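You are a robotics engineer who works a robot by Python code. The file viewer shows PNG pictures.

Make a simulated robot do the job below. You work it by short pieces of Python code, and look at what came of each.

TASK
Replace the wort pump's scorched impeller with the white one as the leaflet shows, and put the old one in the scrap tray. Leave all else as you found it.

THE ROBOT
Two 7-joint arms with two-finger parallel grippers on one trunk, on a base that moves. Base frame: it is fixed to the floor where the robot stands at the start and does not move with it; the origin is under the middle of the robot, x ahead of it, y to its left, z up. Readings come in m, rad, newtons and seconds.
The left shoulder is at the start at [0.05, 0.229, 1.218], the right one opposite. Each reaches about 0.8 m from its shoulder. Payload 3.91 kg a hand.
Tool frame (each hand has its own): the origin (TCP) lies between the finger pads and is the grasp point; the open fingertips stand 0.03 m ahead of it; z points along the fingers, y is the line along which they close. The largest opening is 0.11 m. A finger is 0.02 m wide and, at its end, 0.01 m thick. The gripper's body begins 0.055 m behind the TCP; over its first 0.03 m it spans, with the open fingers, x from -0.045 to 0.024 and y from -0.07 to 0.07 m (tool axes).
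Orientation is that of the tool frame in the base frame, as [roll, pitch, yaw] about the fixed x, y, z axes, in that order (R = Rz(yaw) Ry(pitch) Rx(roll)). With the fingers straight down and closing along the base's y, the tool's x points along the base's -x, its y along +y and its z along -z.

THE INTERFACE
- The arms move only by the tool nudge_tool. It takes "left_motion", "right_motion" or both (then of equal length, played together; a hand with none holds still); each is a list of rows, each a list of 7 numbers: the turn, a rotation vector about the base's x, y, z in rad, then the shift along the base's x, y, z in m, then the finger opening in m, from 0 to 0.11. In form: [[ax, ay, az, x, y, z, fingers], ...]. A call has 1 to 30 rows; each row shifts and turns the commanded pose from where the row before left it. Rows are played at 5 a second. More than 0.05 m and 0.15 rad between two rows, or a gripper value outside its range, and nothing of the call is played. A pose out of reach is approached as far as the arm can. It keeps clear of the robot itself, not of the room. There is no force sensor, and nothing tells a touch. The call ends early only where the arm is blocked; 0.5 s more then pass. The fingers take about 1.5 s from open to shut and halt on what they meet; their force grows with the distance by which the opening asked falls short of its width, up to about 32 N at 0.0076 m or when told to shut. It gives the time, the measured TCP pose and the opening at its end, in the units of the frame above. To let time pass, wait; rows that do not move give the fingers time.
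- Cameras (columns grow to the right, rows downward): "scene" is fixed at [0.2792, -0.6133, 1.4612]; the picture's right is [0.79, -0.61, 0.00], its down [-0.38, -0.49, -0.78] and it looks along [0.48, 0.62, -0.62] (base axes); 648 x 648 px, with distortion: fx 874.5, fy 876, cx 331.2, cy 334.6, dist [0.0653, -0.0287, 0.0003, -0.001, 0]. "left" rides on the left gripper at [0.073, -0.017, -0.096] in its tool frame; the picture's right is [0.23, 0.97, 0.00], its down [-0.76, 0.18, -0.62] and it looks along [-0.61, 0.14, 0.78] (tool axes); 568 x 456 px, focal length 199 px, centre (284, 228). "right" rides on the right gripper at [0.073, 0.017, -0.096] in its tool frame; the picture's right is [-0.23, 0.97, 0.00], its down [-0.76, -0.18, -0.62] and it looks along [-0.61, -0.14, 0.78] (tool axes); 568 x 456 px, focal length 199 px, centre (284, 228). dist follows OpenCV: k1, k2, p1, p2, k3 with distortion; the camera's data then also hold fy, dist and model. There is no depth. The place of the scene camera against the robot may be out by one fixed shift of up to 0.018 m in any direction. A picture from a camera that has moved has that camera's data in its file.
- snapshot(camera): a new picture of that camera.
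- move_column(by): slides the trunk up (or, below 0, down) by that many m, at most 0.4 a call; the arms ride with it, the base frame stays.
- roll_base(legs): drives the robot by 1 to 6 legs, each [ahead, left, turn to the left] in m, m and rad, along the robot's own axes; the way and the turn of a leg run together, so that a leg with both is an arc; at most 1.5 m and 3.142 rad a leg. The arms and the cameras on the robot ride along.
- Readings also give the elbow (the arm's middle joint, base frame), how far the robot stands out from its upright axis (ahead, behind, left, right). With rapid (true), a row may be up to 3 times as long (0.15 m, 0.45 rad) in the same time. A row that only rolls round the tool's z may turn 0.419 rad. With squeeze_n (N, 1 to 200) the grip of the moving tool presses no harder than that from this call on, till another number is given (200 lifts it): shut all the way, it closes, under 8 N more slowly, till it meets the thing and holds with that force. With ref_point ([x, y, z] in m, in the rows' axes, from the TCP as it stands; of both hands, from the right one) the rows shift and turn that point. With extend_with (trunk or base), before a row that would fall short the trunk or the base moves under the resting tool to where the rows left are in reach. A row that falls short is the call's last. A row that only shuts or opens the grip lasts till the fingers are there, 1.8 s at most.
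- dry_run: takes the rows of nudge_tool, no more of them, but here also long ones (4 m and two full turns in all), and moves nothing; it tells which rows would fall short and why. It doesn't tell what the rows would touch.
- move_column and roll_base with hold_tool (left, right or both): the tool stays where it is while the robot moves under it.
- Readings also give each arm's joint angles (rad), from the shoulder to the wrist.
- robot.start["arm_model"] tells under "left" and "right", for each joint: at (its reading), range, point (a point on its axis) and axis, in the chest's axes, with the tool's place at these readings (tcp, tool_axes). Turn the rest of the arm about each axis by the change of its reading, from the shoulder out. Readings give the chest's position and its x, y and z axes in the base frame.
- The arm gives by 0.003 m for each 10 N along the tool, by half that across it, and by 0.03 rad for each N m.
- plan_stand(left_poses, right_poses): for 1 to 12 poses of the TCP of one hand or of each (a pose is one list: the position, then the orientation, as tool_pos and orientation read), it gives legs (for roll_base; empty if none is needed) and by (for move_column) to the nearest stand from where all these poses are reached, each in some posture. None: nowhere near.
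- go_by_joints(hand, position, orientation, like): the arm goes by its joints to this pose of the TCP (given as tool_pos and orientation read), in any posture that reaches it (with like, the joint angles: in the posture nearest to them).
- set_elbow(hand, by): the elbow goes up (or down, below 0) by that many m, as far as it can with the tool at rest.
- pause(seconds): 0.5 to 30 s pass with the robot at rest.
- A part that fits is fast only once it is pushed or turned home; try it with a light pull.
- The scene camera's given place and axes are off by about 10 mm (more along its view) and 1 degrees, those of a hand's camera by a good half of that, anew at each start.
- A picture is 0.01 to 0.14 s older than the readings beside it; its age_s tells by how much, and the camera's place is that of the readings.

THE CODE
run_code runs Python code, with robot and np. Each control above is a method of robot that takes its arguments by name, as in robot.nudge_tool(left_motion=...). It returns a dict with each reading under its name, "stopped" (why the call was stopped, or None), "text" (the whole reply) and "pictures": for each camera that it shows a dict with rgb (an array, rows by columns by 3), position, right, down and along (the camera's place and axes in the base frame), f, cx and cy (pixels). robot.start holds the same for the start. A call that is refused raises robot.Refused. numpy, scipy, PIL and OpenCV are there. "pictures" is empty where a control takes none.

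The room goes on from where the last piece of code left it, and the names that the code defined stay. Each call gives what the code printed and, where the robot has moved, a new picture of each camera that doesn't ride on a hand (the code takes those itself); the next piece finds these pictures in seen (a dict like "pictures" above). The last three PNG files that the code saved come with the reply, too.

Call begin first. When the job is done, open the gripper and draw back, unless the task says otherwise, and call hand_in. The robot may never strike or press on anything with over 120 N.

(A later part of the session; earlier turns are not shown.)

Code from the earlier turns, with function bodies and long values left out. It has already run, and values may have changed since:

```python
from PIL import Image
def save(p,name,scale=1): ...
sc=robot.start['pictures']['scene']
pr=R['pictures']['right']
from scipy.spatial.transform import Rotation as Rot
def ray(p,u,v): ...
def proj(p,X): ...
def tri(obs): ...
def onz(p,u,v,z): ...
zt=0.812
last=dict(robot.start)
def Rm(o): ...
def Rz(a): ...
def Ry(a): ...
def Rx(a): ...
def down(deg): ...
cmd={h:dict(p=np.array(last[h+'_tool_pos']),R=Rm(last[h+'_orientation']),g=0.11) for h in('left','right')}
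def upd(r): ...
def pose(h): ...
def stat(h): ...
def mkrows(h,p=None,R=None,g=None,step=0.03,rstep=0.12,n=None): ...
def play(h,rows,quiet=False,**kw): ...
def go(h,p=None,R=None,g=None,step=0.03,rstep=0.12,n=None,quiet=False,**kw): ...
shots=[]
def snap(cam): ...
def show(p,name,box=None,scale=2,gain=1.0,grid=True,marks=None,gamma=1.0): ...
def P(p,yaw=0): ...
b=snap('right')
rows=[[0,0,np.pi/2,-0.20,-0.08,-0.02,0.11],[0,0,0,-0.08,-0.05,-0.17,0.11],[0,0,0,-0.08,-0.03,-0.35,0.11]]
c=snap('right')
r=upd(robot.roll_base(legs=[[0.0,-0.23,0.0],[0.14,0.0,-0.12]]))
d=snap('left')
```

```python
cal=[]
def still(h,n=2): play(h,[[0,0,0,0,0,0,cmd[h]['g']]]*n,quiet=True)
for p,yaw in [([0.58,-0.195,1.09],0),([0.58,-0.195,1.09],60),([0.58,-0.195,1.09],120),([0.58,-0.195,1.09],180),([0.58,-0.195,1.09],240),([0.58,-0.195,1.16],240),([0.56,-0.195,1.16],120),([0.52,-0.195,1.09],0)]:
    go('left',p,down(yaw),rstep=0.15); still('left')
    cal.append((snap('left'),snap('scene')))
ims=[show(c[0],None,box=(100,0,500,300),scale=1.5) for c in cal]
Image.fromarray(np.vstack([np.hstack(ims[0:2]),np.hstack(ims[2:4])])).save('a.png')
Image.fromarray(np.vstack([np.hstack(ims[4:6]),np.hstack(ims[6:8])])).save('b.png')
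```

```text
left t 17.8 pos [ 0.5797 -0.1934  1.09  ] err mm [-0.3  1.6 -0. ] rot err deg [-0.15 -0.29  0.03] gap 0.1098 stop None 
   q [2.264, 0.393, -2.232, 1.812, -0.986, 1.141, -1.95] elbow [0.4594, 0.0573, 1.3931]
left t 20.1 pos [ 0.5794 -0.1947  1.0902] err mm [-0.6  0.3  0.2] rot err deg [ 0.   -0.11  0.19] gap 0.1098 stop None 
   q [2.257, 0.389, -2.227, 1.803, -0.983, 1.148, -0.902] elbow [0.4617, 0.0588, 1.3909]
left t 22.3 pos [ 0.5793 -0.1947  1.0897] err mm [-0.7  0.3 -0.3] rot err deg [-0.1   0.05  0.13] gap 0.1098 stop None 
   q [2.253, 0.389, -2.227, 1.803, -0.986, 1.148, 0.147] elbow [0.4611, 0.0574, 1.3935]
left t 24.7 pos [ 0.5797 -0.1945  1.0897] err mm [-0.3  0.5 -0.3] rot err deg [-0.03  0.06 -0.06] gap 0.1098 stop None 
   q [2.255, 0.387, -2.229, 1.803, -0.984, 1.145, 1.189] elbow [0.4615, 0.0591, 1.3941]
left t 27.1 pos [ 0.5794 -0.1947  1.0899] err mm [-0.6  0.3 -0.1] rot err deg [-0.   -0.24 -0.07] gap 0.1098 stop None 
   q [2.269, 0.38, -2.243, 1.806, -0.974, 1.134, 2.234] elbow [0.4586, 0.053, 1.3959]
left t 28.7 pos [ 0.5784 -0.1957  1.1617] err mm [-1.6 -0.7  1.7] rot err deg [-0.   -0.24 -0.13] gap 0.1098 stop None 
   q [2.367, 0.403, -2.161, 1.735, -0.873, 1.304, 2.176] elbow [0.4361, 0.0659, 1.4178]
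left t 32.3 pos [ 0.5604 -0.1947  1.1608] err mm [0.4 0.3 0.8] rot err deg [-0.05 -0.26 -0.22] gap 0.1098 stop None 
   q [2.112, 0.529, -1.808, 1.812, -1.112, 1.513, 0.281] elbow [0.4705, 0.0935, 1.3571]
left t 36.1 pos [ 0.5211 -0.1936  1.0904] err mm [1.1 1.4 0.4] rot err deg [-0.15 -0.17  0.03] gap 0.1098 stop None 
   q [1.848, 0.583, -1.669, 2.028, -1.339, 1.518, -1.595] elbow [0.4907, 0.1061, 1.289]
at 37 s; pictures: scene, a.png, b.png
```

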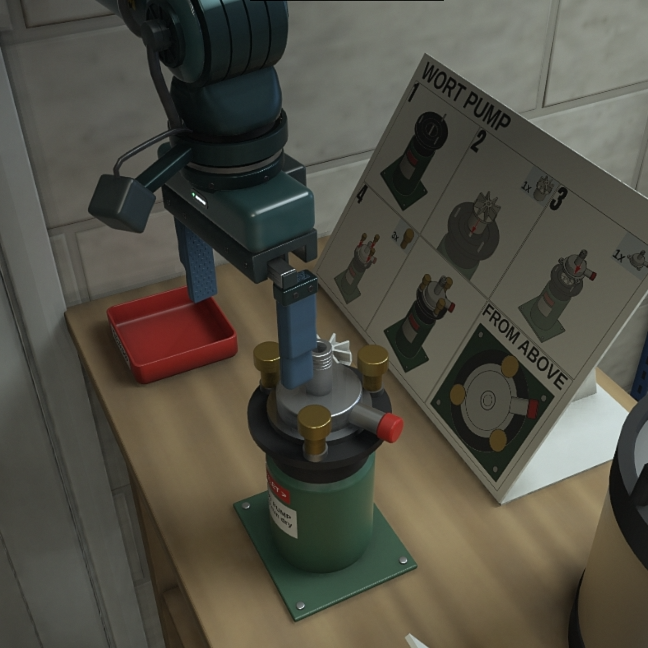

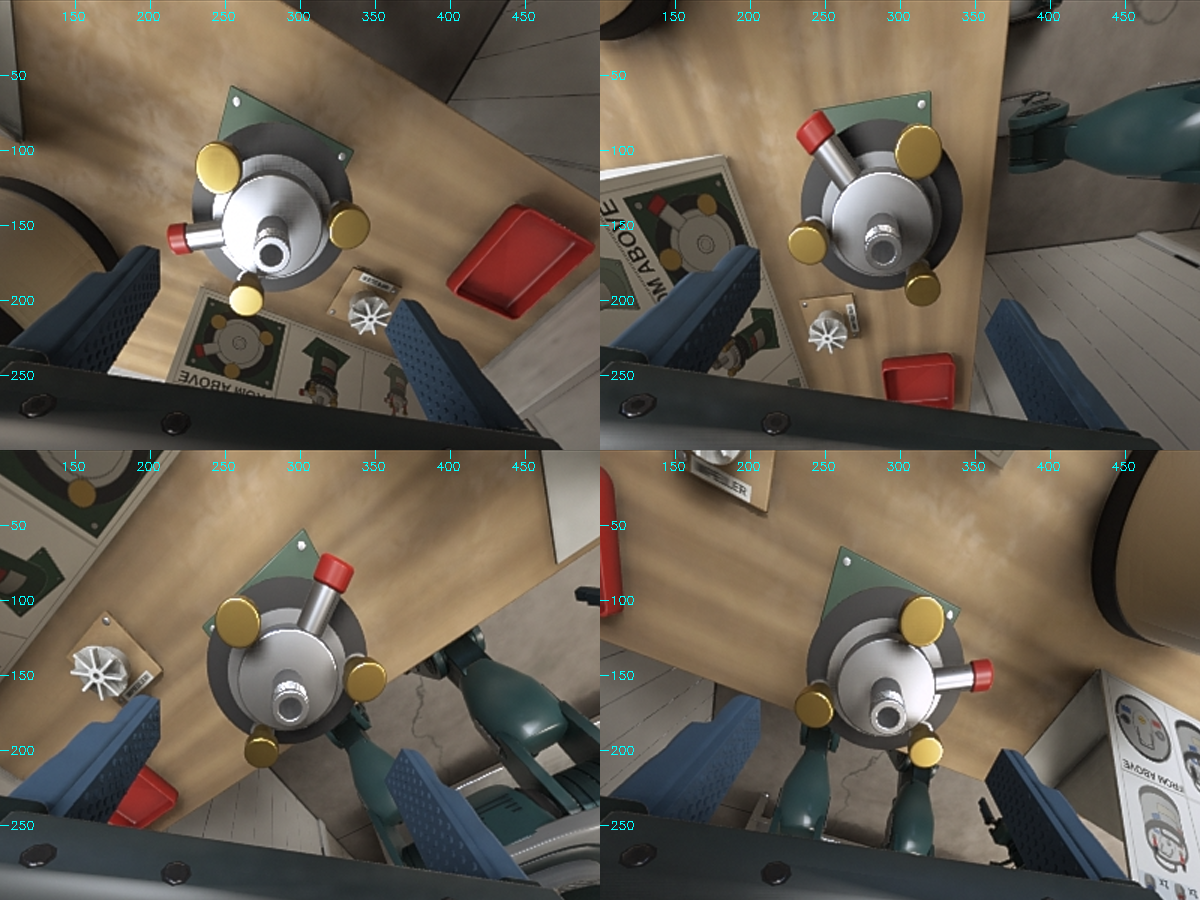

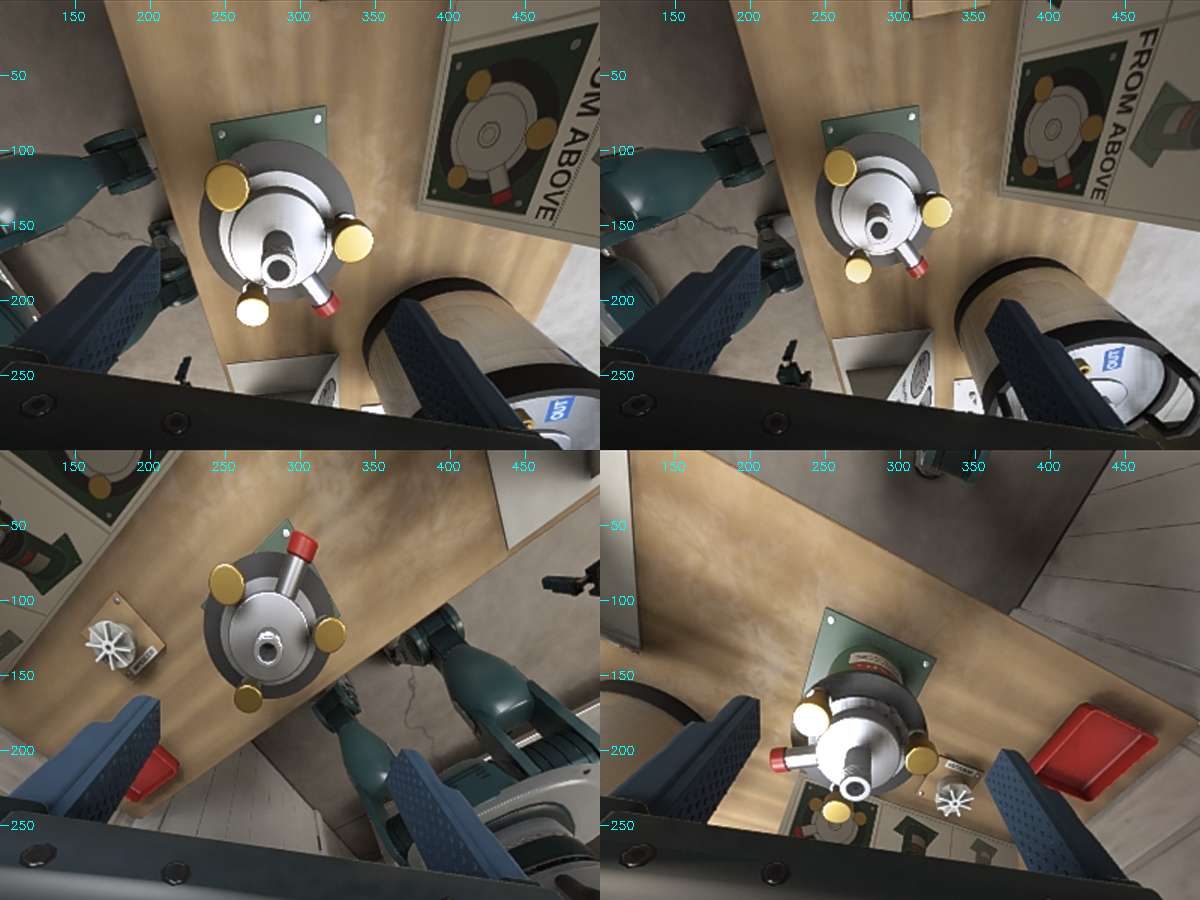

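```python
for p,R in [([0.55,-0.195,1.09],Ry(-0.5)@down(0)),([0.58,-0.17,1.10],Rx(-0.5)@down(0)),([0.58,-0.17,1.10],Rx(-0.4)@down(90)),([0.56,-0.195,1.10],Ry(-0.5)@down(170))]:
    go('left',p,R,rstep=0.15); still('left')
    cal.append((snap('left'),snap('scene')))
ims=[show(c[0],None,box=(100,0,500,300),scale=1.5) for c in cal[8:]]
Image.fromarray(np.vstack([np.hstack(ims[0:2]),np.hstack(ims[2:4])])).save('a.png')
```

```text
left t 37.9 pos [ 0.5489 -0.1962  1.0904] err mm [-1.1 -1.2  0.4] rot err deg [ 0.03  0.23 -0.19] gap 0.1098 stop None 
   q [1.937, 0.557, -1.787, 2.232, -1.826, 1.471, -1.332] elbow [0.4884, 0.0991, 1.3111]
left t 40.0 pos [ 0.5798 -0.1699  1.1006] err mm [-0.2  0.1  0.6] rot err deg [ 0.02 -0.34 -0.03] gap 0.1098 stop None 
   q [1.712, 0.913, -1.583, 1.967, -1.255, 1.166, -2.004] elbow [0.4444, 0.1904, 1.2467]
left t 43.2 pos [ 0.5792 -0.1705  1.0996] err mm [-0.8 -0.5 -0.4] rot err deg [0.17 0.14 0.27] gap 0.1098 stop None 
   q [1.881, 0.846, -1.756, 1.946, -1.21, 1.176, -0.401] elbow [0.451, 0.1753, 1.2784]
left t 46.2 pos [ 0.5606 -0.194   1.0986] err mm [ 0.6  1.  -1.4] rot err deg [-0.   -0.02  0.07] gap 0.1098 stop None 
   q [2.077, 0.534, -1.904, 2.197, -1.756, 1.361, 1.618] elbow [0.4773, 0.0942, 1.3452]
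at 47 s; pictures: scene, a.png
```

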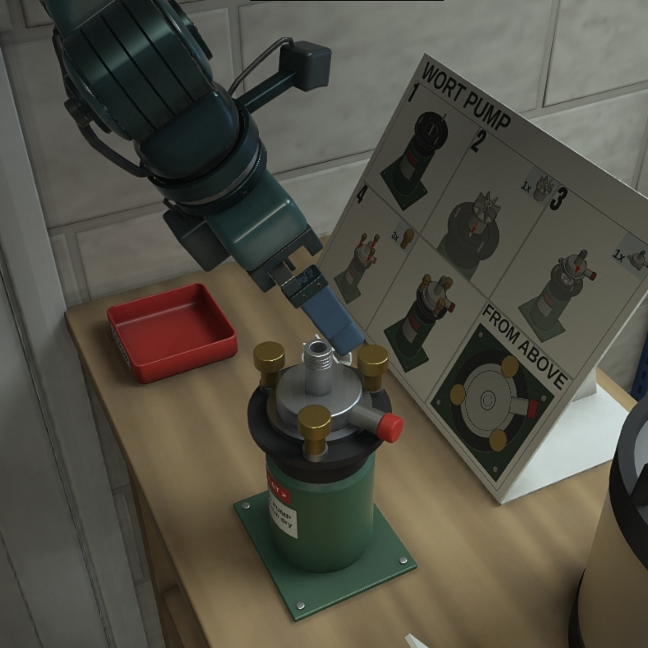

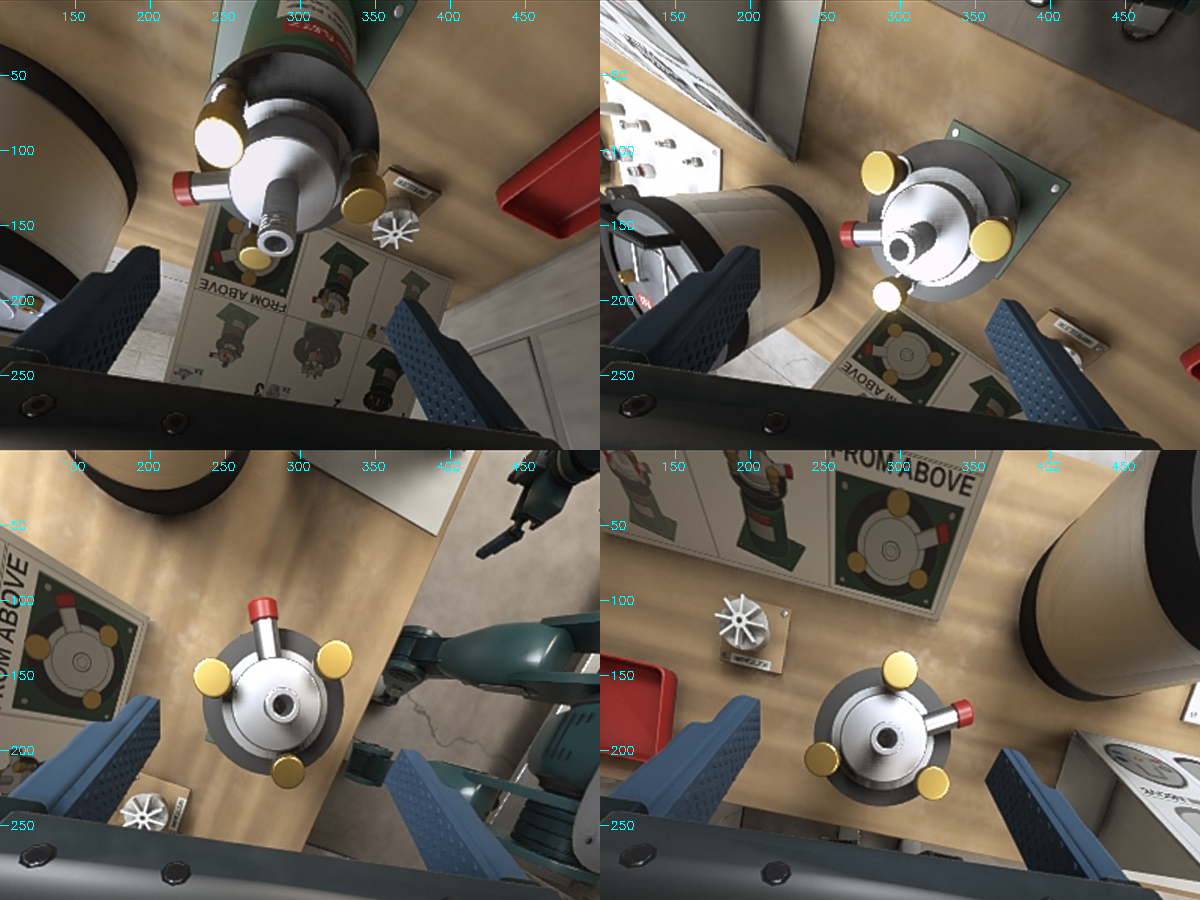

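```python
from scipy.optimize import least_squares
go('left',[0.56,-0.195,1.12],down(90),rstep=0.15)
raw=[dict(I=(272,253),A=(217,167),B=(349,228),C=(246,299),S1=(236,102),S2=(342,156),imp=(370,319)),
dict(I=(884,251),A=(919,151),B=(923,287),C=(807,243),S1=(921,104),imp=(827,338)),
dict(I=(292,708),A=(365,680),B=(261,750),C=(238,621),S4=(301,546),S3=(211,627),imp=(96,676)),
dict(I=(888,716),A=(926,750),B=(814,706),C=(922,621),S3=(847,561),S4=(950,614)),
dict(I=(278,270),A=(252,311),B=(227,186),C=(353,243),S2=(221,133),S3=(318,119)),
dict(I=(878,230),A=(858,270),B=(839,167),C=(936,211),S2=(830,131),S3=(911,117)),
dict(I=(269,652),A=(330,634),B=(248,699),C=(226,583),S4=(286,533),imp=(108,648)),
dict(I=(855,789),A=(811,718),B=(921,760),C=(836,811),S1=(830,620),S2=(926,664),imp=(954,802)),
dict(I=(274,243),A=(219,142),B=(363,205),S2=(398,11),imp=(396,233)),
dict(I=(902,250),A=(878,173),B=(991,241),C=(887,296),S1=(955,132),S2=(1055,188)),
dict(I=(283,705),A=(335,659),B=(288,773),C=(211,678),imp=(143,816)),
dict(I=(887,738),A=(933,783),B=(821,760),C=(899,668),imp=(739,620))]
obs=[{k:(100+((X%600)+.5)/1.5-.5,((Y%450)+.5)/1.5-.5) for k,(X,Y) in r.items()} for r in raw]
# nominal mount from readings
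def camR(p): return np.stack([p['right'],p['down'],p['along']],1)
ms=[(c[0]['tR'].T@(c[0]['position']-c[0]['tp']), c[0]['tR'].T@camR(c[0])) for c in cal]
t0=np.mean([m[0] for m in ms],0); R0=Rot.from_matrix([m[1] for m in ms]).mean().as_matrix()
print(t0,np.std([m[0] for m in ms],0),R0)
def fixL(p,x):
    q=dict(p); Rt=camR(p)@R0.T; tp=p['position']-Rt@t0
    Rc=Rt@R0@Rot.from_rotvec(x[3:6]).as_matrix()
    q['position']=tp+Rt@(t0+x[:3]); q['right'],q['down'],q['along']=Rc.T; q['f']=p['f']*(1+x[6]); q['tp2']=tp;q['tR2']=Rt
    return q
names=['I','A','B','C','S1','S2','S3','S4','imp']
X0=np.array([tri([(cal[i][0],*o[n]) for i,o in enumerate(obs) if n in o])[0] for n in names])
def res(x):
    X=x[7:].reshape(-1,3); r=[]
    for i,o in enumerate(obs):
        q=fixL(cal[i][0],x)
        for n,uv in o.items(): r+=list(proj(q,X[names.index(n)])[0]-uv)
    return np.array(r+[x[6]*200])
s=least_squares(res,np.r_[np.zeros(7),X0.ravel()],loss='soft_l1')
xL=s.x[:7]; PT=dict(zip(names,s.x[7:].reshape(-1,3)))
print(xL,np.std(s.fun)); 
for n in names: print(n,PT[n])
k=0
for i,o in enumerate(obs):
    m=len(o)*2; print(i,np.round(s.fun[k:k+m],1)); k+=m
```

```text
left t 49.1 pos [ 0.5601 -0.1951  1.1203] err mm [ 0.1 -0.1  0.3] rot err deg [-0.29  0.15 -0.07] gap 0.1098 stop None 
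   q [1.984, 0.55, -1.765, 1.857, -1.225, 1.497, -0.192] elbow [0.4859, 0.0975, 1.3243]
[ 0.0732 -0.017  -0.0959] [0.0009 0.0011 0.0009] [[ 0.2271 -0.7617 -0.6068]
 [ 0.9739  0.1778  0.1414]
 [ 0.0002 -0.623   0.7822]]
[-0.0057 -0.0014  0.0003  0.0055 -0.0051  0.015   0.0007] 0.6500157111657542
I [ 0.577  -0.2009  1.0221]
A [ 0.5456 -0.2382  0.9951]
B [ 0.5612 -0.1548  0.9945]
C [ 0.6252 -0.2099  0.9949]
S1 [ 0.5172 -0.2515  0.8031]
S2 [ 0.539  -0.1325  0.8045]
S3 [ 0.6379 -0.1518  0.8065]
S4 [ 0.6149 -0.2691  0.8072]
imp [ 0.7036 -0.0409  0.8521]
0 [ 0.2 -0.2  1.1 -0.3  0.5 -0.7  0.6 -0.5  0.3 -1.3  0.2 -0.5  0.4 -0.9]
1 [-0.7  0.5 -1.3  1.  -1.   1.9 -0.1  1.4 -0.6  0.4 -0.  -0.1]
2 [-1.6 -0.7  0.1 -0.3 -0.6  0.5 -1.1 -0.4 -0.3 -0.8  0.7  0.3 -0.2 -0.6]
3 [ 0.5  0.5  0.4  0.4  0.3  1.1  0.5 -0.4  0.  -0.1 -0.4  0.7]
4 [ 0.1  0.3  0.5  0.3  0.1  0.4  0.1  0.1 -0.1  0.2 -0.1  0.1]
5 [ 1.   0.2  0.7  0.1  1.2 -0.3  1.1  0.5  0.1 -1.4  0.9 -0.3]
6 [-0.7 -0.   0.   0.4 -0.3 -0.3  0.2  0.5 -0.1  0.2  0.2 -0.5]
7 [ 0.2 -0.5 -0.   0.6  0.4 -0.2  0.6 -0.  -0.  -0.2 -0.1 -0.2  0.5  0.5]
8 [ 1.1 -0.2 -0.2 -0.9  0.3 -0.9  0.1  0.1 -0.6  0.5]
9 [-2.4 -0.8 -0.5 -0.5 -0.7 -0.2 -0.1 -0.4 -0.7  0.4 -0.9  0. ]
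10 [ 0.5 -0.1 -0.1 -0.1 -0.1 -0.6  0.8 -0.7  0.   0.9]
11 [-0.9  1.2 -0.9  0.6 -0.2 -0.3 -0.   2.1 -0.   0.7]
at 49 s; pictures: scene
```

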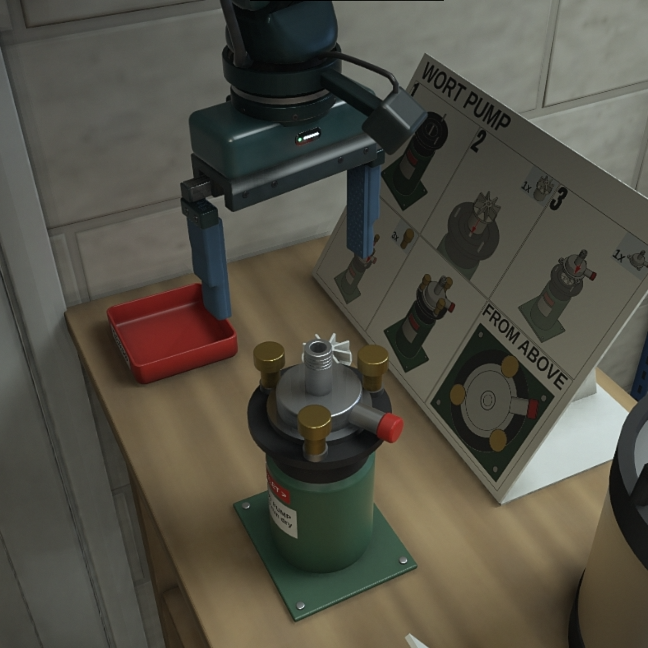

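```python
cp=[([0.58,-0.195,1.09],down(0)),([0.58,-0.195,1.09],down(60)),([0.58,-0.195,1.09],down(120)),([0.58,-0.195,1.09],down(180)),([0.58,-0.195,1.09],down(240)),([0.58,-0.195,1.16],down(240)),([0.56,-0.195,1.16],down(120)),([0.52,-0.195,1.09],down(0)),([0.55,-0.195,1.09],Ry(-0.5)@down(0)),([0.58,-0.17,1.10],Rx(-0.5)@down(0)),([0.58,-0.17,1.10],Rx(-0.4)@down(90)),([0.56,-0.195,1.10],Ry(-0.5)@down(170))]
for c,(p,R) in zip(cal,cp): c[0]['cp']=np.array(p); c[0]['cR']=R
def toolpose(p,w):
    Rt=camR(p)@R0.T; tp=p['position']-Rt@t0
    w=np.array(w,float); w/=w.sum()
    return w[0]*tp+w[1]*p['tp']+w[2]*p['cp'], Rot.from_matrix([Rt,p['tR'],p['cR']]).mean(weights=w).as_matrix()
def camfrom(p,tp,Rt,x):
    q=dict(p); Rc=Rt@R0@Rot.from_rotvec(x[3:6]).as_matrix()
    q['position']=tp+Rt@(t0+x[:3]); q['right'],q['down'],q['along']=Rc.T; q['f']=p['f']*(1+x[6]); q['tp2']=tp;q['tR2']=Rt
    return q
for w in [(1,0,0),(0,1,0),(0,0,1),(1,1,0),(0,1,1),(1,1,1)]:
    TP=[toolpose(c[0],w) for c in cal]
    def res(x):
        X=x[7:].reshape(-1,3); r=[]
        for i,o in enumerate(obs):
            q=camfrom(cal[i][0],*TP[i],x)
            for n,uv in o.items(): r+=list(proj(q,X[names.index(n)])[0]-uv)
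        return np.array(r+[x[6]*200])
    s=least_squares(res,np.r_[np.zeros(7),X0.ravel()],loss='soft_l1')
    print(w,np.std(s.fun).round(3),s.x[:7],s.x[7:10],s.x[10:13],s.x[19:22])
s0=cal[5][1]
show(s0,'a.png',box=(230,320,420,490),scale=6,gain=1.4)
show(s0,'b.png',box=(220,480,430,630),scale=5,gain=1.4)
```

```text
(1, 0, 0) 0.653 [-0.0057 -0.0014  0.0003  0.0054 -0.005   0.0151  0.0007] [ 0.577  -0.2009  1.0221] [ 0.5456 -0.2382  0.9951] [ 0.5172 -0.2515  0.8031]
(0, 1, 0) 0.722 [-0.009  -0.0008  0.0026  0.0099 -0.0057  0.0173  0.0008] [ 0.5771 -0.1995  1.0249] [ 0.5467 -0.2356  0.9988] [ 0.5186 -0.2484  0.8121]
(0, 0, 1) 0.672 [-0.0071 -0.0006  0.0005  0.0071 -0.0069  0.0162  0.002 ] [ 0.577  -0.2     1.0236] [ 0.5459 -0.2367  0.9969] [ 0.5173 -0.2495  0.807 ]
(1, 1, 0) 0.62 [-0.0074 -0.0011  0.0014  0.008  -0.0054  0.0161  0.0008] [ 0.577  -0.2002  1.0236] [ 0.5461 -0.2369  0.9969] [ 0.5179 -0.25    0.8074]
(0, 1, 1) 0.617 [-0.008  -0.0006  0.0016  0.0086 -0.0065  0.0169  0.0014] [ 0.5771 -0.1998  1.0243] [ 0.5463 -0.2362  0.9978] [ 0.5179 -0.249   0.8095]
(1, 1, 1) 0.587 [-0.0073 -0.0009  0.0011  0.0077 -0.0059  0.0162  0.0012] [ 0.577  -0.2001  1.0236] [ 0.546  -0.2368  0.9969] [ 0.5177 -0.2498  0.8074]
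at 49 s; pictures: a.png, b.png
```

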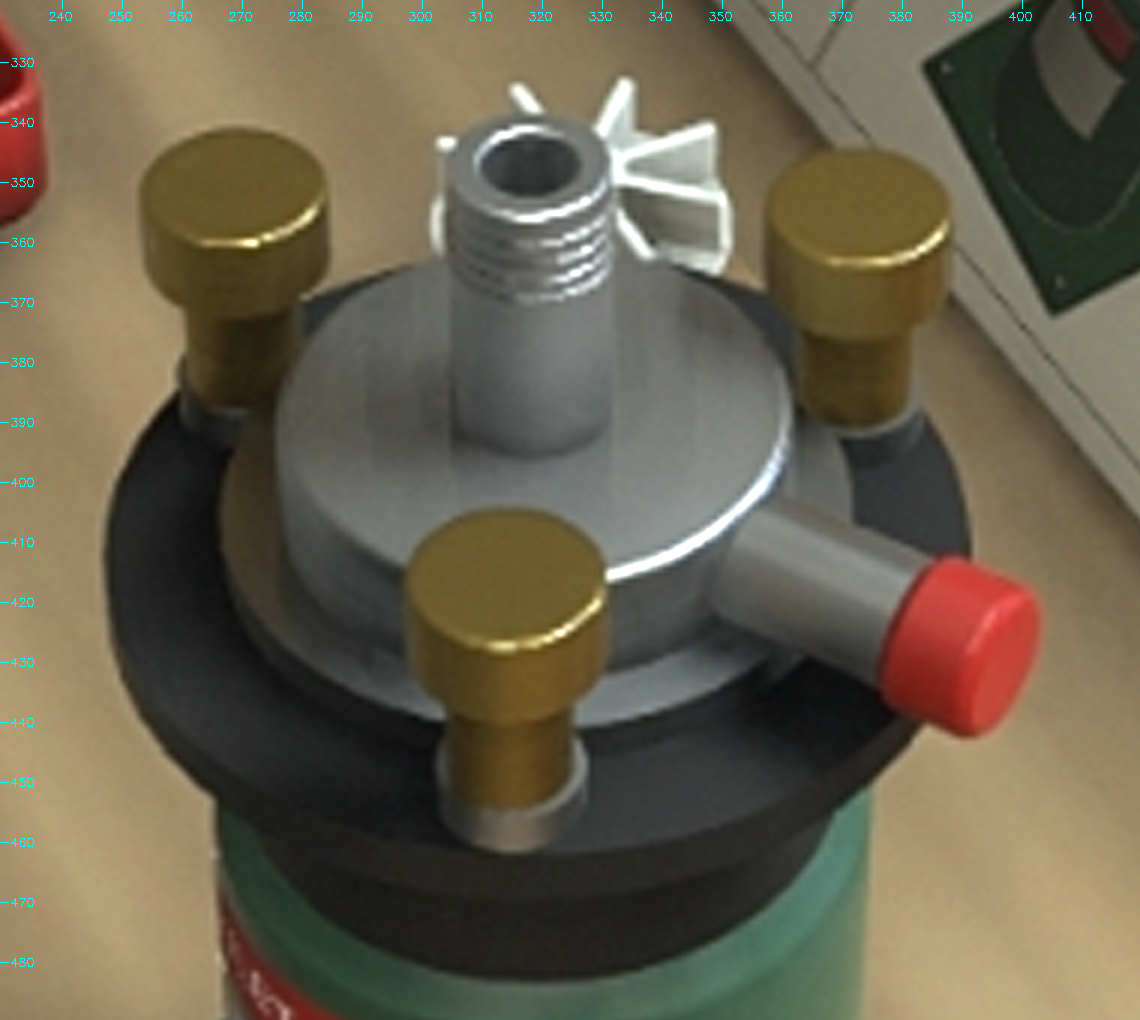

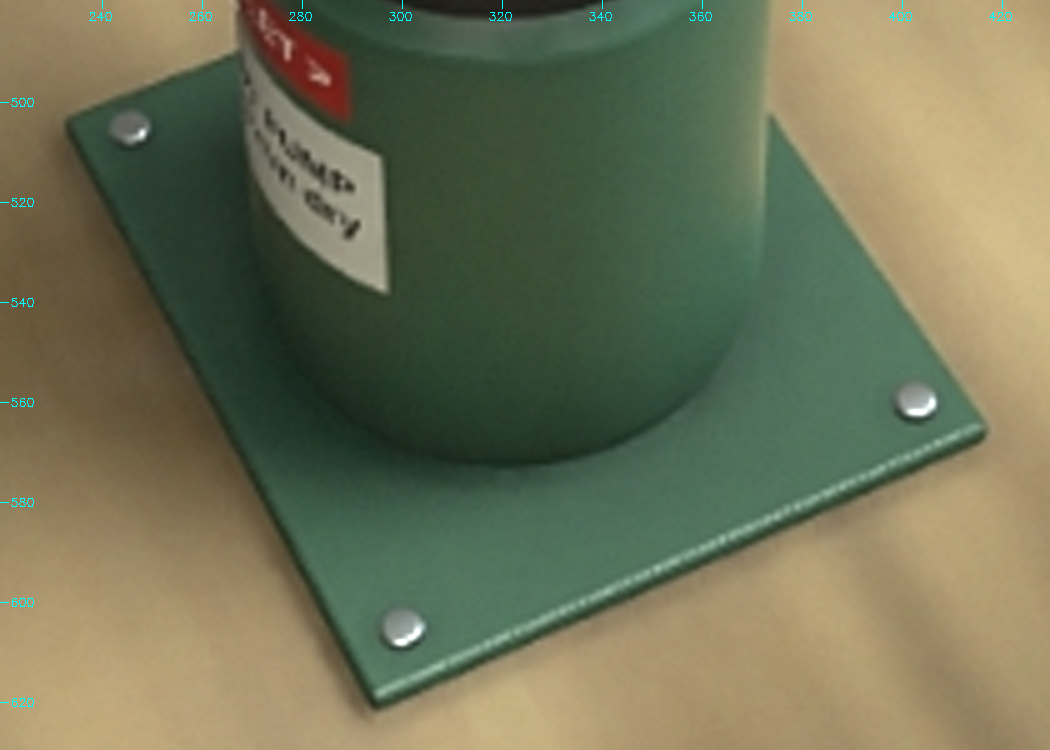

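```python
sobs=dict(I=(317.6,347.1),A=(314.1,415.9),B=(268.6,350.75),C=(372.6,354.25),S2=(245.6,505.0),S1=(300.2,605.0),S4=(402.8,559.6))
def fixS(p,x=None):
    x=xS if x is None else x
    q=dict(p); Rc=camR(sc)@Rot.from_rotvec(x[3:6]).as_matrix()
    q['position']=np.array(sc['position'])+x[:3]; q['right'],q['down'],q['along']=Rc.T
    return q
TP=[toolpose(c[0],(1,1,1)) for c in cal]
fobs=[]
def res(x):
    X=dict(zip(names,x[13:].reshape(-1,3))); r=[]
    for i,o in enumerate(obs):
        q=camfrom(cal[i][0],*TP[i],x)
        for n,uv in o.items(): r+=list(proj(q,X[n])[0]-uv)
    q=fixS(sc,x[7:13])
    for n,uv in sobs.items(): r+=list(2*(proj(q,X[n])[0]-uv))
    for i,pt,uv in fobs: r+=list((proj(q,TP[i][0]+TP[i][1]@np.array(pt))[0]-uv))
    r+=[x[6]*500]+list(x[7:10]/0.015)+list(x[10:13]/0.017)
    r+=[(X['A'][2]-X['B'][2])*3000,(X['A'][2]-X['C'][2])*3000]+[(X['S1'][2]-X[k][2])*3000 for k in('S2','S3','S4')]
    r+=list(((X['A']+X['B']+X['C'])/3-X['I'])[:2]*2000)+list(((X['S1']+X['S2']+X['S3']+X['S4'])/4-X['I'])[:2]*2000)
    return np.array(r)
s=least_squares(res,np.r_[np.zeros(13),X0.ravel()],loss='soft_l1')
xL=s.x[:7];xS=s.x[7:13]; PT=dict(zip(names,s.x[13:].reshape(-1,3)))
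print(xL,xS,np.std(s.fun))
for n in names: print(n,PT[n], np.linalg.norm((PT[n]-PT['I'])[:2]).round(4), np.degrees(np.arctan2(*(PT[n]-PT['I'])[1::-1])).round(1))
S=fixS(sc)
for n,uv in sobs.items(): print(n,proj(S,PT[n])[0]-uv)
def fingerpts(tp,Rt,gap=0.11,sg=(-1,1)):
    return np.array([tp+Rt@np.array([x,s*y,0.03]) for s in sg for x in(-0.01,0.01) for y in(gap/2,gap/2+0.01)])
tiles=[]
for i in (0,1,2,3,5,7):
  for sg in (-1,1):
    m=proj(S,fingerpts(*TP[i],sg=(sg,))); c0=m.mean(0).astype(int)
    tiles.append(show(cal[i][1],None,box=(c0[0]-25,c0[1]-35,c0[0]+25,c0[1]+15),scale=6,gain=1.8,marks=m))
Image.fromarray(np.vstack([np.hstack(tiles[i:i+4]) for i in(0,4,8)])).save('a.png')
q=camfrom(cal[0][0],*TP[0],xL)
show(cal[0][0],'b.png',box=(150,140,420,260),scale=4,gamma=0.6,marks=proj(q,fingerpts(*TP[0])))
```

```text
[-0.0077 -0.0009  0.0009  0.0093 -0.0057  0.0163  0.0001] [-0.0021 -0.0003 -0.0182 -0.0058 -0.0075  0.0035] 0.5785944568346979
I [ 0.5771 -0.2002  1.0232] 0.0 0.0
A [ 0.546  -0.2368  0.9972] 0.048 -130.4
B [ 0.5616 -0.1548  0.9972] 0.048 108.9
C [ 0.6245 -0.2091  0.9971] 0.0482 -10.6
S1 [ 0.5171 -0.2502  0.8066] 0.0781 -140.2
S2 [ 0.5395 -0.132   0.8067] 0.0779 118.9
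S3 [ 0.6378 -0.1512  0.8066] 0.078 38.9
S4 [ 0.615  -0.2684  0.8066] 0.078 -61.0
imp [ 0.7031 -0.0415  0.8537] 0.2027 51.6
I [ 0.0555 -0.3627]
A [0.0135 0.1073]
B [-0.1276  0.2443]
C [0.0807 0.056 ]
S2 [0.0209 0.0075]
S1 [-0.0098 -0.1107]
S4 [-0.0433  0.0289]
at 49 s; pictures: a.png, b.png
```

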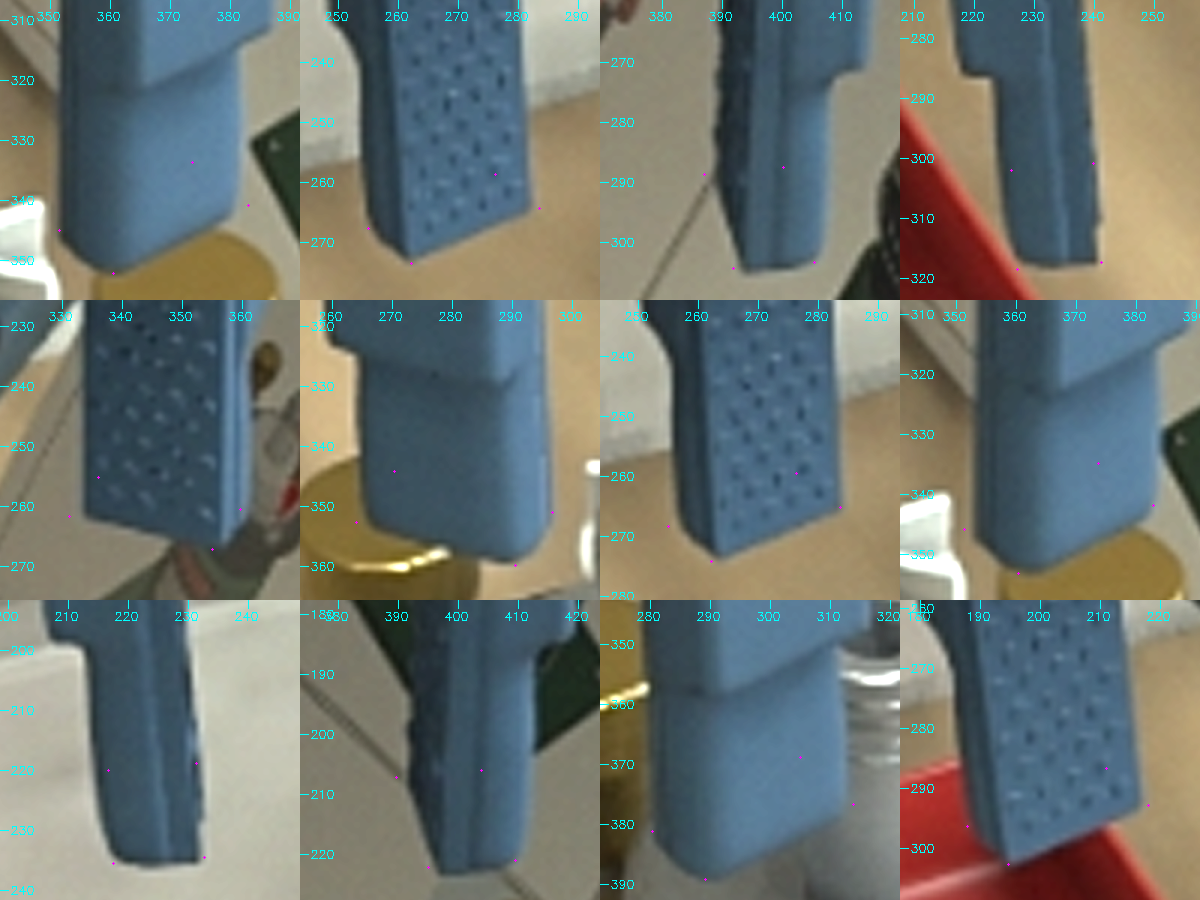

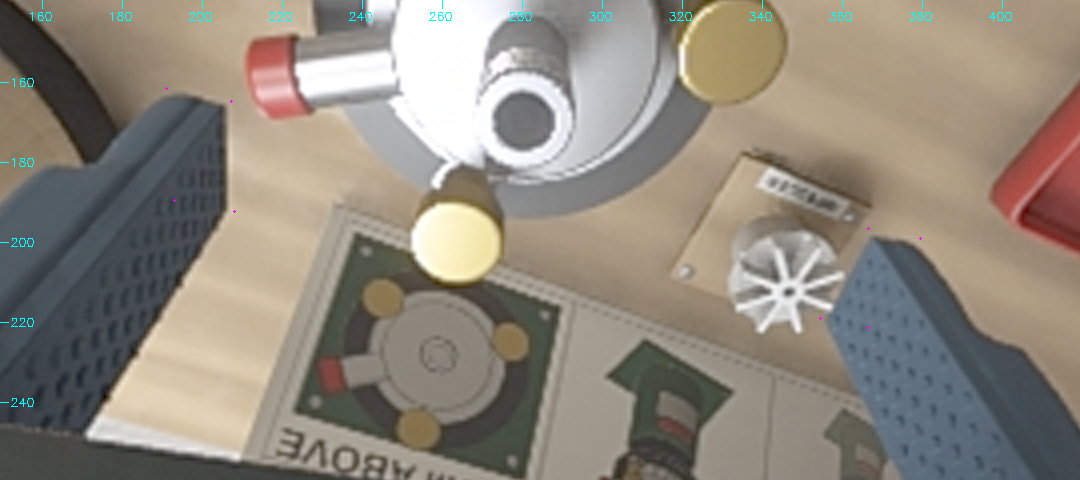

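```python
def snap(cam):
    r=robot.snapshot(camera=cam); p=dict(r['pictures'][cam]); p['cam']=cam
    h='left' if cam=='scene' else cam
    p['tp'],p['tR']=pose(h); p['gap']=last[h+'_finger_gap']; p['cp']=cmd[h]['p'].copy(); p['cR']=cmd[h]['R'].copy()
    if cam=='left': p=camfrom(p,*toolpose(p,(1,1,1)),xL)
    if cam=='scene': p=fixS(p)
    p['id']=len(shots); shots.append(p); return p
def circ(c,r,z,n=60):
    t=np.linspace(0,2*np.pi,n,endpoint=False); return np.stack([c[0]+r*np.cos(t),c[1]+r*np.sin(t),np.full(n,z)],1)
C0=PT['I'][:2].copy()
def zat(p,u,v,c,r=0):
    # height of the near rim point of a vertical cylinder seen at (u,v)
    o,d=ray(p,u,v); dh=np.linalg.norm(d[:2]); t=((np.array(c[:2])-o[:2])@d[:2]/dh-r)/dh
    return (o+t*d)[2]
def px(X,Y,box=(230,320),s=6): return (box[0]+(X+.5)/s-.5, box[1]+(Y+.5)/s-.5)
def wid(p,dpx,X): return dpx*((np.array(X)-p['position'])@p['along'])/p['f']
A=PT['A']
print('head d',wid(S,(608-406)/6,A),'shank d',wid(S,(571-449)/6,A-[0,0,.025]),'ear d',wid(S,(588-438)/6,A-[0,0,.03]))
print('inlet d',wid(S,(612-449)/6,PT['I']-[0,0,.03]),'dome d',wid(S,(794-276)/6,PT['I']-[0,0,.04]),'rim d',wid(S,(853-220)/6,PT['I']-[0,0,.06]),'flange d',wid(S,(972-104)/6,PT['I']-[0,0,.06]))
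print('head bottom',zat(S,*px(509,722),A,0.0112),'shank bottom',zat(S,*px(510,808),A,0.007),'ear bottom',zat(S,*px(512,851),A,0.0085))
print('dome top',zat(S,*px(532,455),C0,0.0095),'flange top',zat(S,*px(545,853),C0,0.0585),zat(S,*px(545,900),C0,0.0585),'rim top',zat(S,*px(560,725),C0,0.042))
m=np.vstack([circ(PT[k],0.0112,z,30) for k in 'ABC' for z in(0.997,0.985)]+[circ(C0,0.0585,0.959),circ(C0,0.034,0.984),circ(C0,0.042,0.965)])
show(s0,'a.png',box=(230,320,420,490),scale=6,gain=1.4,marks=proj(S,m))
```

```text
head d 0.024630011054463306 shank d 0.015238506361310581 ear d 0.01882511973859426
inlet d 0.021116233934886833 dome d 0.06772200649407058 rim d 0.08426337618096455 flange d 0.11554598819127523
head bottom 0.9838537619855614 shank bottom 0.9644712138026565 ear bottom 0.9583433864173809
dome top 0.9820900111427902 flange top 0.9600876312677151 0.9515840090543976 rim top 0.9657399081984427
at 49 s; pictures: a.png
```

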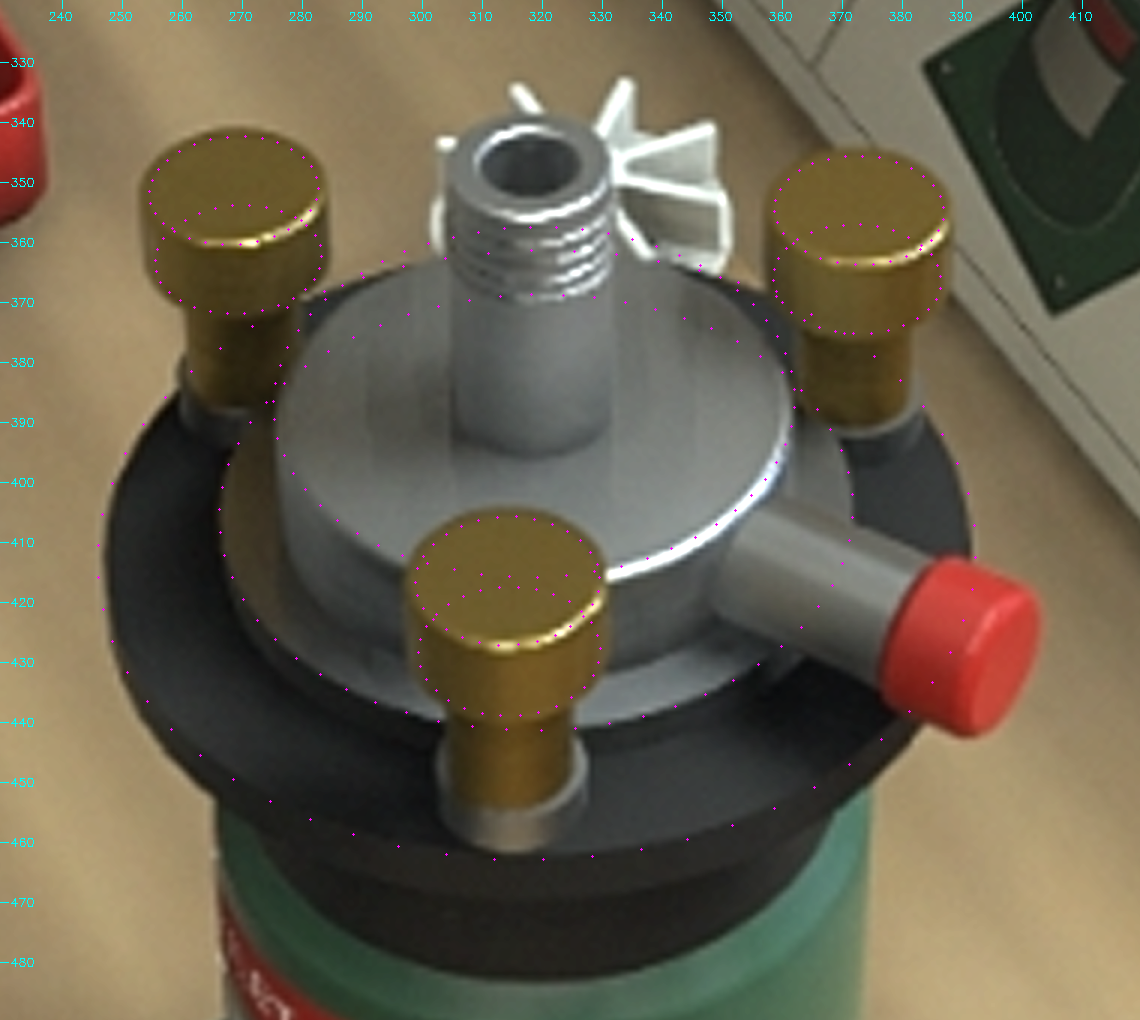

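```python
N={k:C0+0.048*np.array([np.cos(np.radians(a)),np.sin(np.radians(a))]) for k,a in dict(A=-130.7,B=109.3,C=-10.7).items()}
print(N)
def at(xy,z): return np.array([xy[0],xy[1],z])
def look(name='a.png',c=None,half=70,s=4,hand=True,marks=None,gain=1.4):
    S=snap('scene'); c=at(C0,0.99) if c is None else np.array(c)
    u,v=proj(S,c)[0].astype(int)
    t=[show(S,None,box=(u-half,v-half,u+half,v+half),scale=s,gain=gain,marks=None if marks is None else proj(S,marks))]
    Lp=None
    if hand:
        Lp=snap('left'); u,v=np.clip(proj(Lp,c)[0],half,[568-half,456-half]).astype(int)
        t.append(show(Lp,None,box=(u-half,v-half,u+half,v+half),scale=s,gamma=0.8,marks=None if marks is None else proj(Lp,marks)))
    im=np.hstack(t)
    if name: Image.fromarray(im).save(name)
    return S,Lp,im
go('left',at(N['A'],1.07),down(49.3),g=0.04); 
go('left',at(N['A'],1.035),step=0.015); still('left')
look('a.png',c=at(N['A'],0.99),marks=circ(N['A'],0.012,0.997,24))
go('left',at(N['A'],1.016),step=0.007); still('left'); stat('left')
_=look('b.png',c=at(N['A'],0.99),marks=circ(N['A'],0.012,0.997,24))
```

```text
{'A': array([ 0.5458, -0.2366]), 'B': array([ 0.5613, -0.1549]), 'C': array([ 0.6243, -0.2091])}
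left t 50.7 pos [ 0.5459 -0.2364  1.0695] err mm [ 0.1  0.2 -0.5] rot err deg [0.1  0.11 0.24] gap 0.0397 stop None 
   q [1.838, 0.428, -1.738, 1.852, -1.351, 1.454, -0.77] elbow [0.5084, 0.0609, 1.287]
left t 51.7 pos [ 0.5459 -0.2358  1.0348] err mm [ 0.1  0.8 -0.2] rot err deg [0.1  0.11 0.24] gap 0.0397 stop None 
   q [1.803, 0.421, -1.799, 1.861, -1.401, 1.386, -0.759] elbow [0.5123, 0.0544, 1.2759]
left t 53.2 pos [ 0.5468 -0.2365  1.0171] err mm [1.  0.1 1.1] rot err deg [0.1  0.11 0.24] gap 0.0397 stop None 
   q [1.77, 0.417, -1.822, 1.861, -1.44, 1.358, -0.75] elbow [0.5133, 0.0561, 1.2664]
left t 53.7 pos [ 0.5466 -0.2365  1.0172] err mm [0.8 0.1 1.2] rot err deg [0.1  0.11 0.24] gap 0.0397 stop None 
   q [1.77, 0.417, -1.822, 1.862, -1.44, 1.358, -0.75] elbow [0.5133, 0.0561, 1.2664]
at 54 s; pictures: scene, a.png, b.png
```

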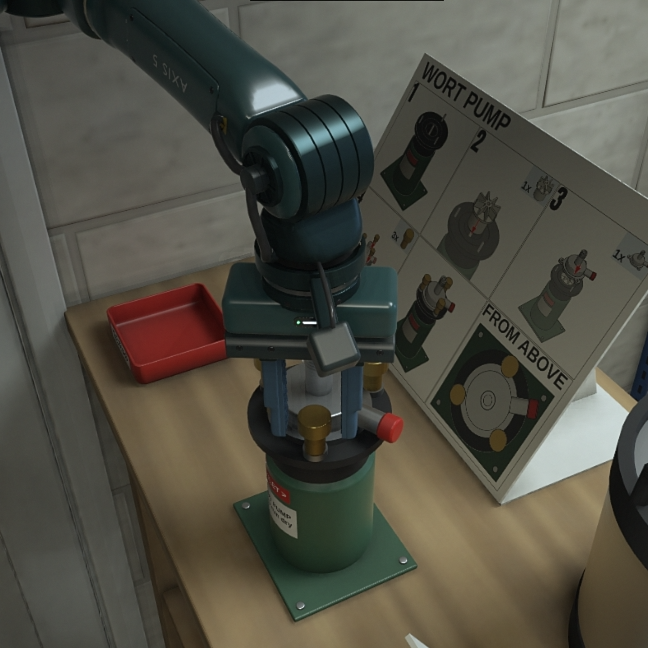

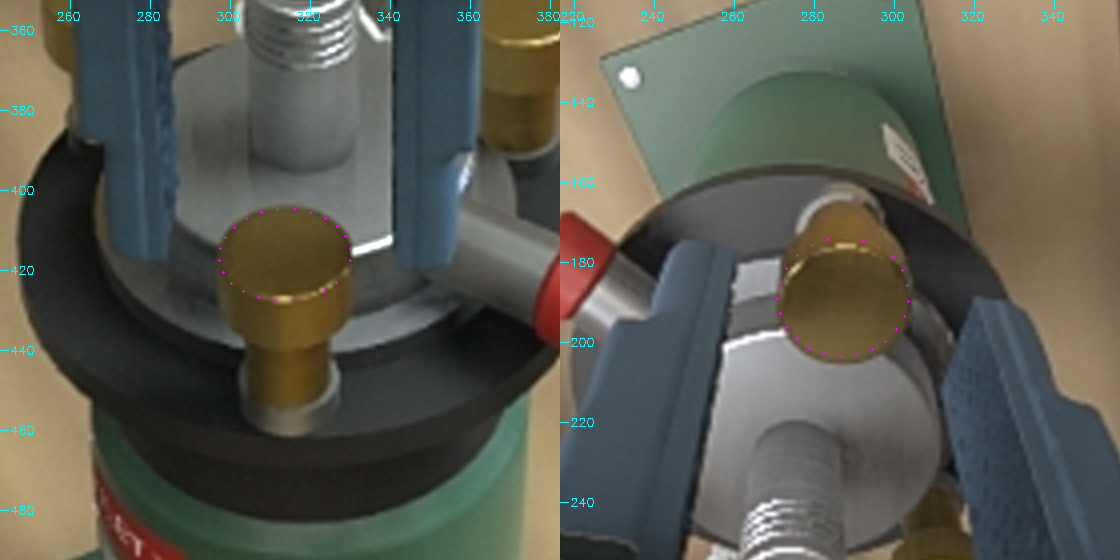

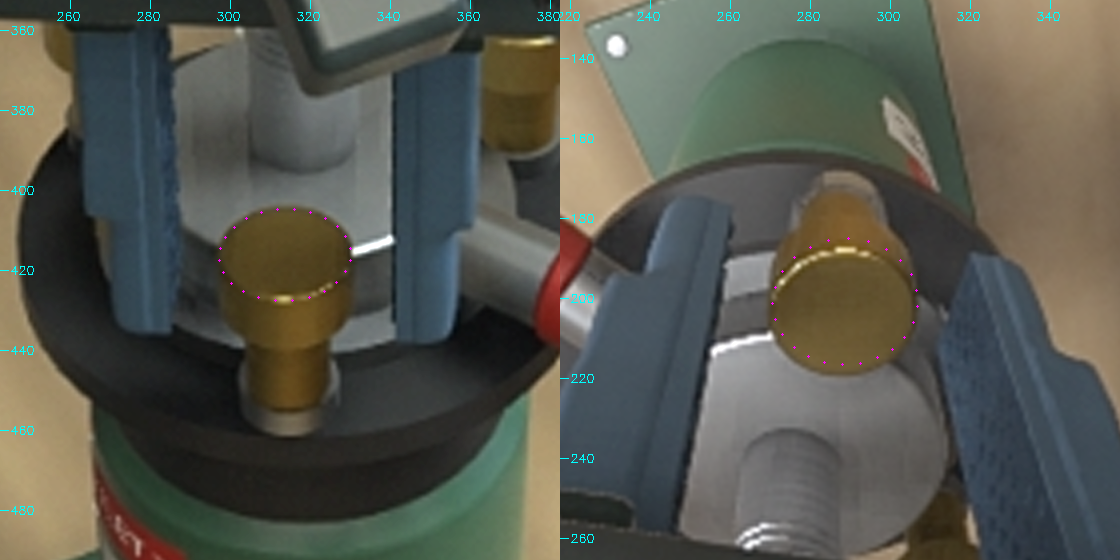

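```python
go('left',g=0.0,squeeze_n=12); still('left'); stat('left')
_,_,i1=look(None,c=at(N['A'],0.98),half=50,s=5)
go('left',at(N['A'],1.020),step=0.002); still('left'); stat('left')
_,_,i2=look(None,c=at(N['A'],0.98),half=50,s=5)
Image.fromarray(np.vstack([i1,i2])).save('a.png')
```

```text
left t 55.6 pos [ 0.5467 -0.2365  1.0172] err mm [0.9 0.1 1.2] rot err deg [0.1  0.11 0.24] gap 0.0244 stop None 
   q [1.77, 0.417, -1.822, 1.862, -1.44, 1.358, -0.75] elbow [0.5133, 0.0561, 1.2664]
left t 56.5 pos [ 0.5467 -0.2365  1.0172] err mm [0.9 0.1 1.2] rot err deg [0.1  0.11 0.24] gap 0.0244 stop None 
   q [1.77, 0.417, -1.822, 1.861, -1.44, 1.358, -0.75] elbow [0.5133, 0.0561, 1.2664]
left t 57.3 pos [ 0.5467 -0.2365  1.0172] err mm [ 0.9  0.1 -2.8] rot err deg [0.01 0.19 0.24] gap 0.0244 stop None 
   q [1.772, 0.417, -1.822, 1.864, -1.44, 1.36, -0.75] elbow [0.5133, 0.0561, 1.2664]
left t 57.8 pos [ 0.5468 -0.2365  1.0175] err mm [ 1.   0.1 -2.5] rot err deg [0.08 0.27 0.24] gap 0.0244 stop None 
   q [1.77, 0.417, -1.82, 1.862, -1.438, 1.36, -0.75] elbow [0.5133, 0.0561, 1.2664]
at 58 s; pictures: scene, a.png
```

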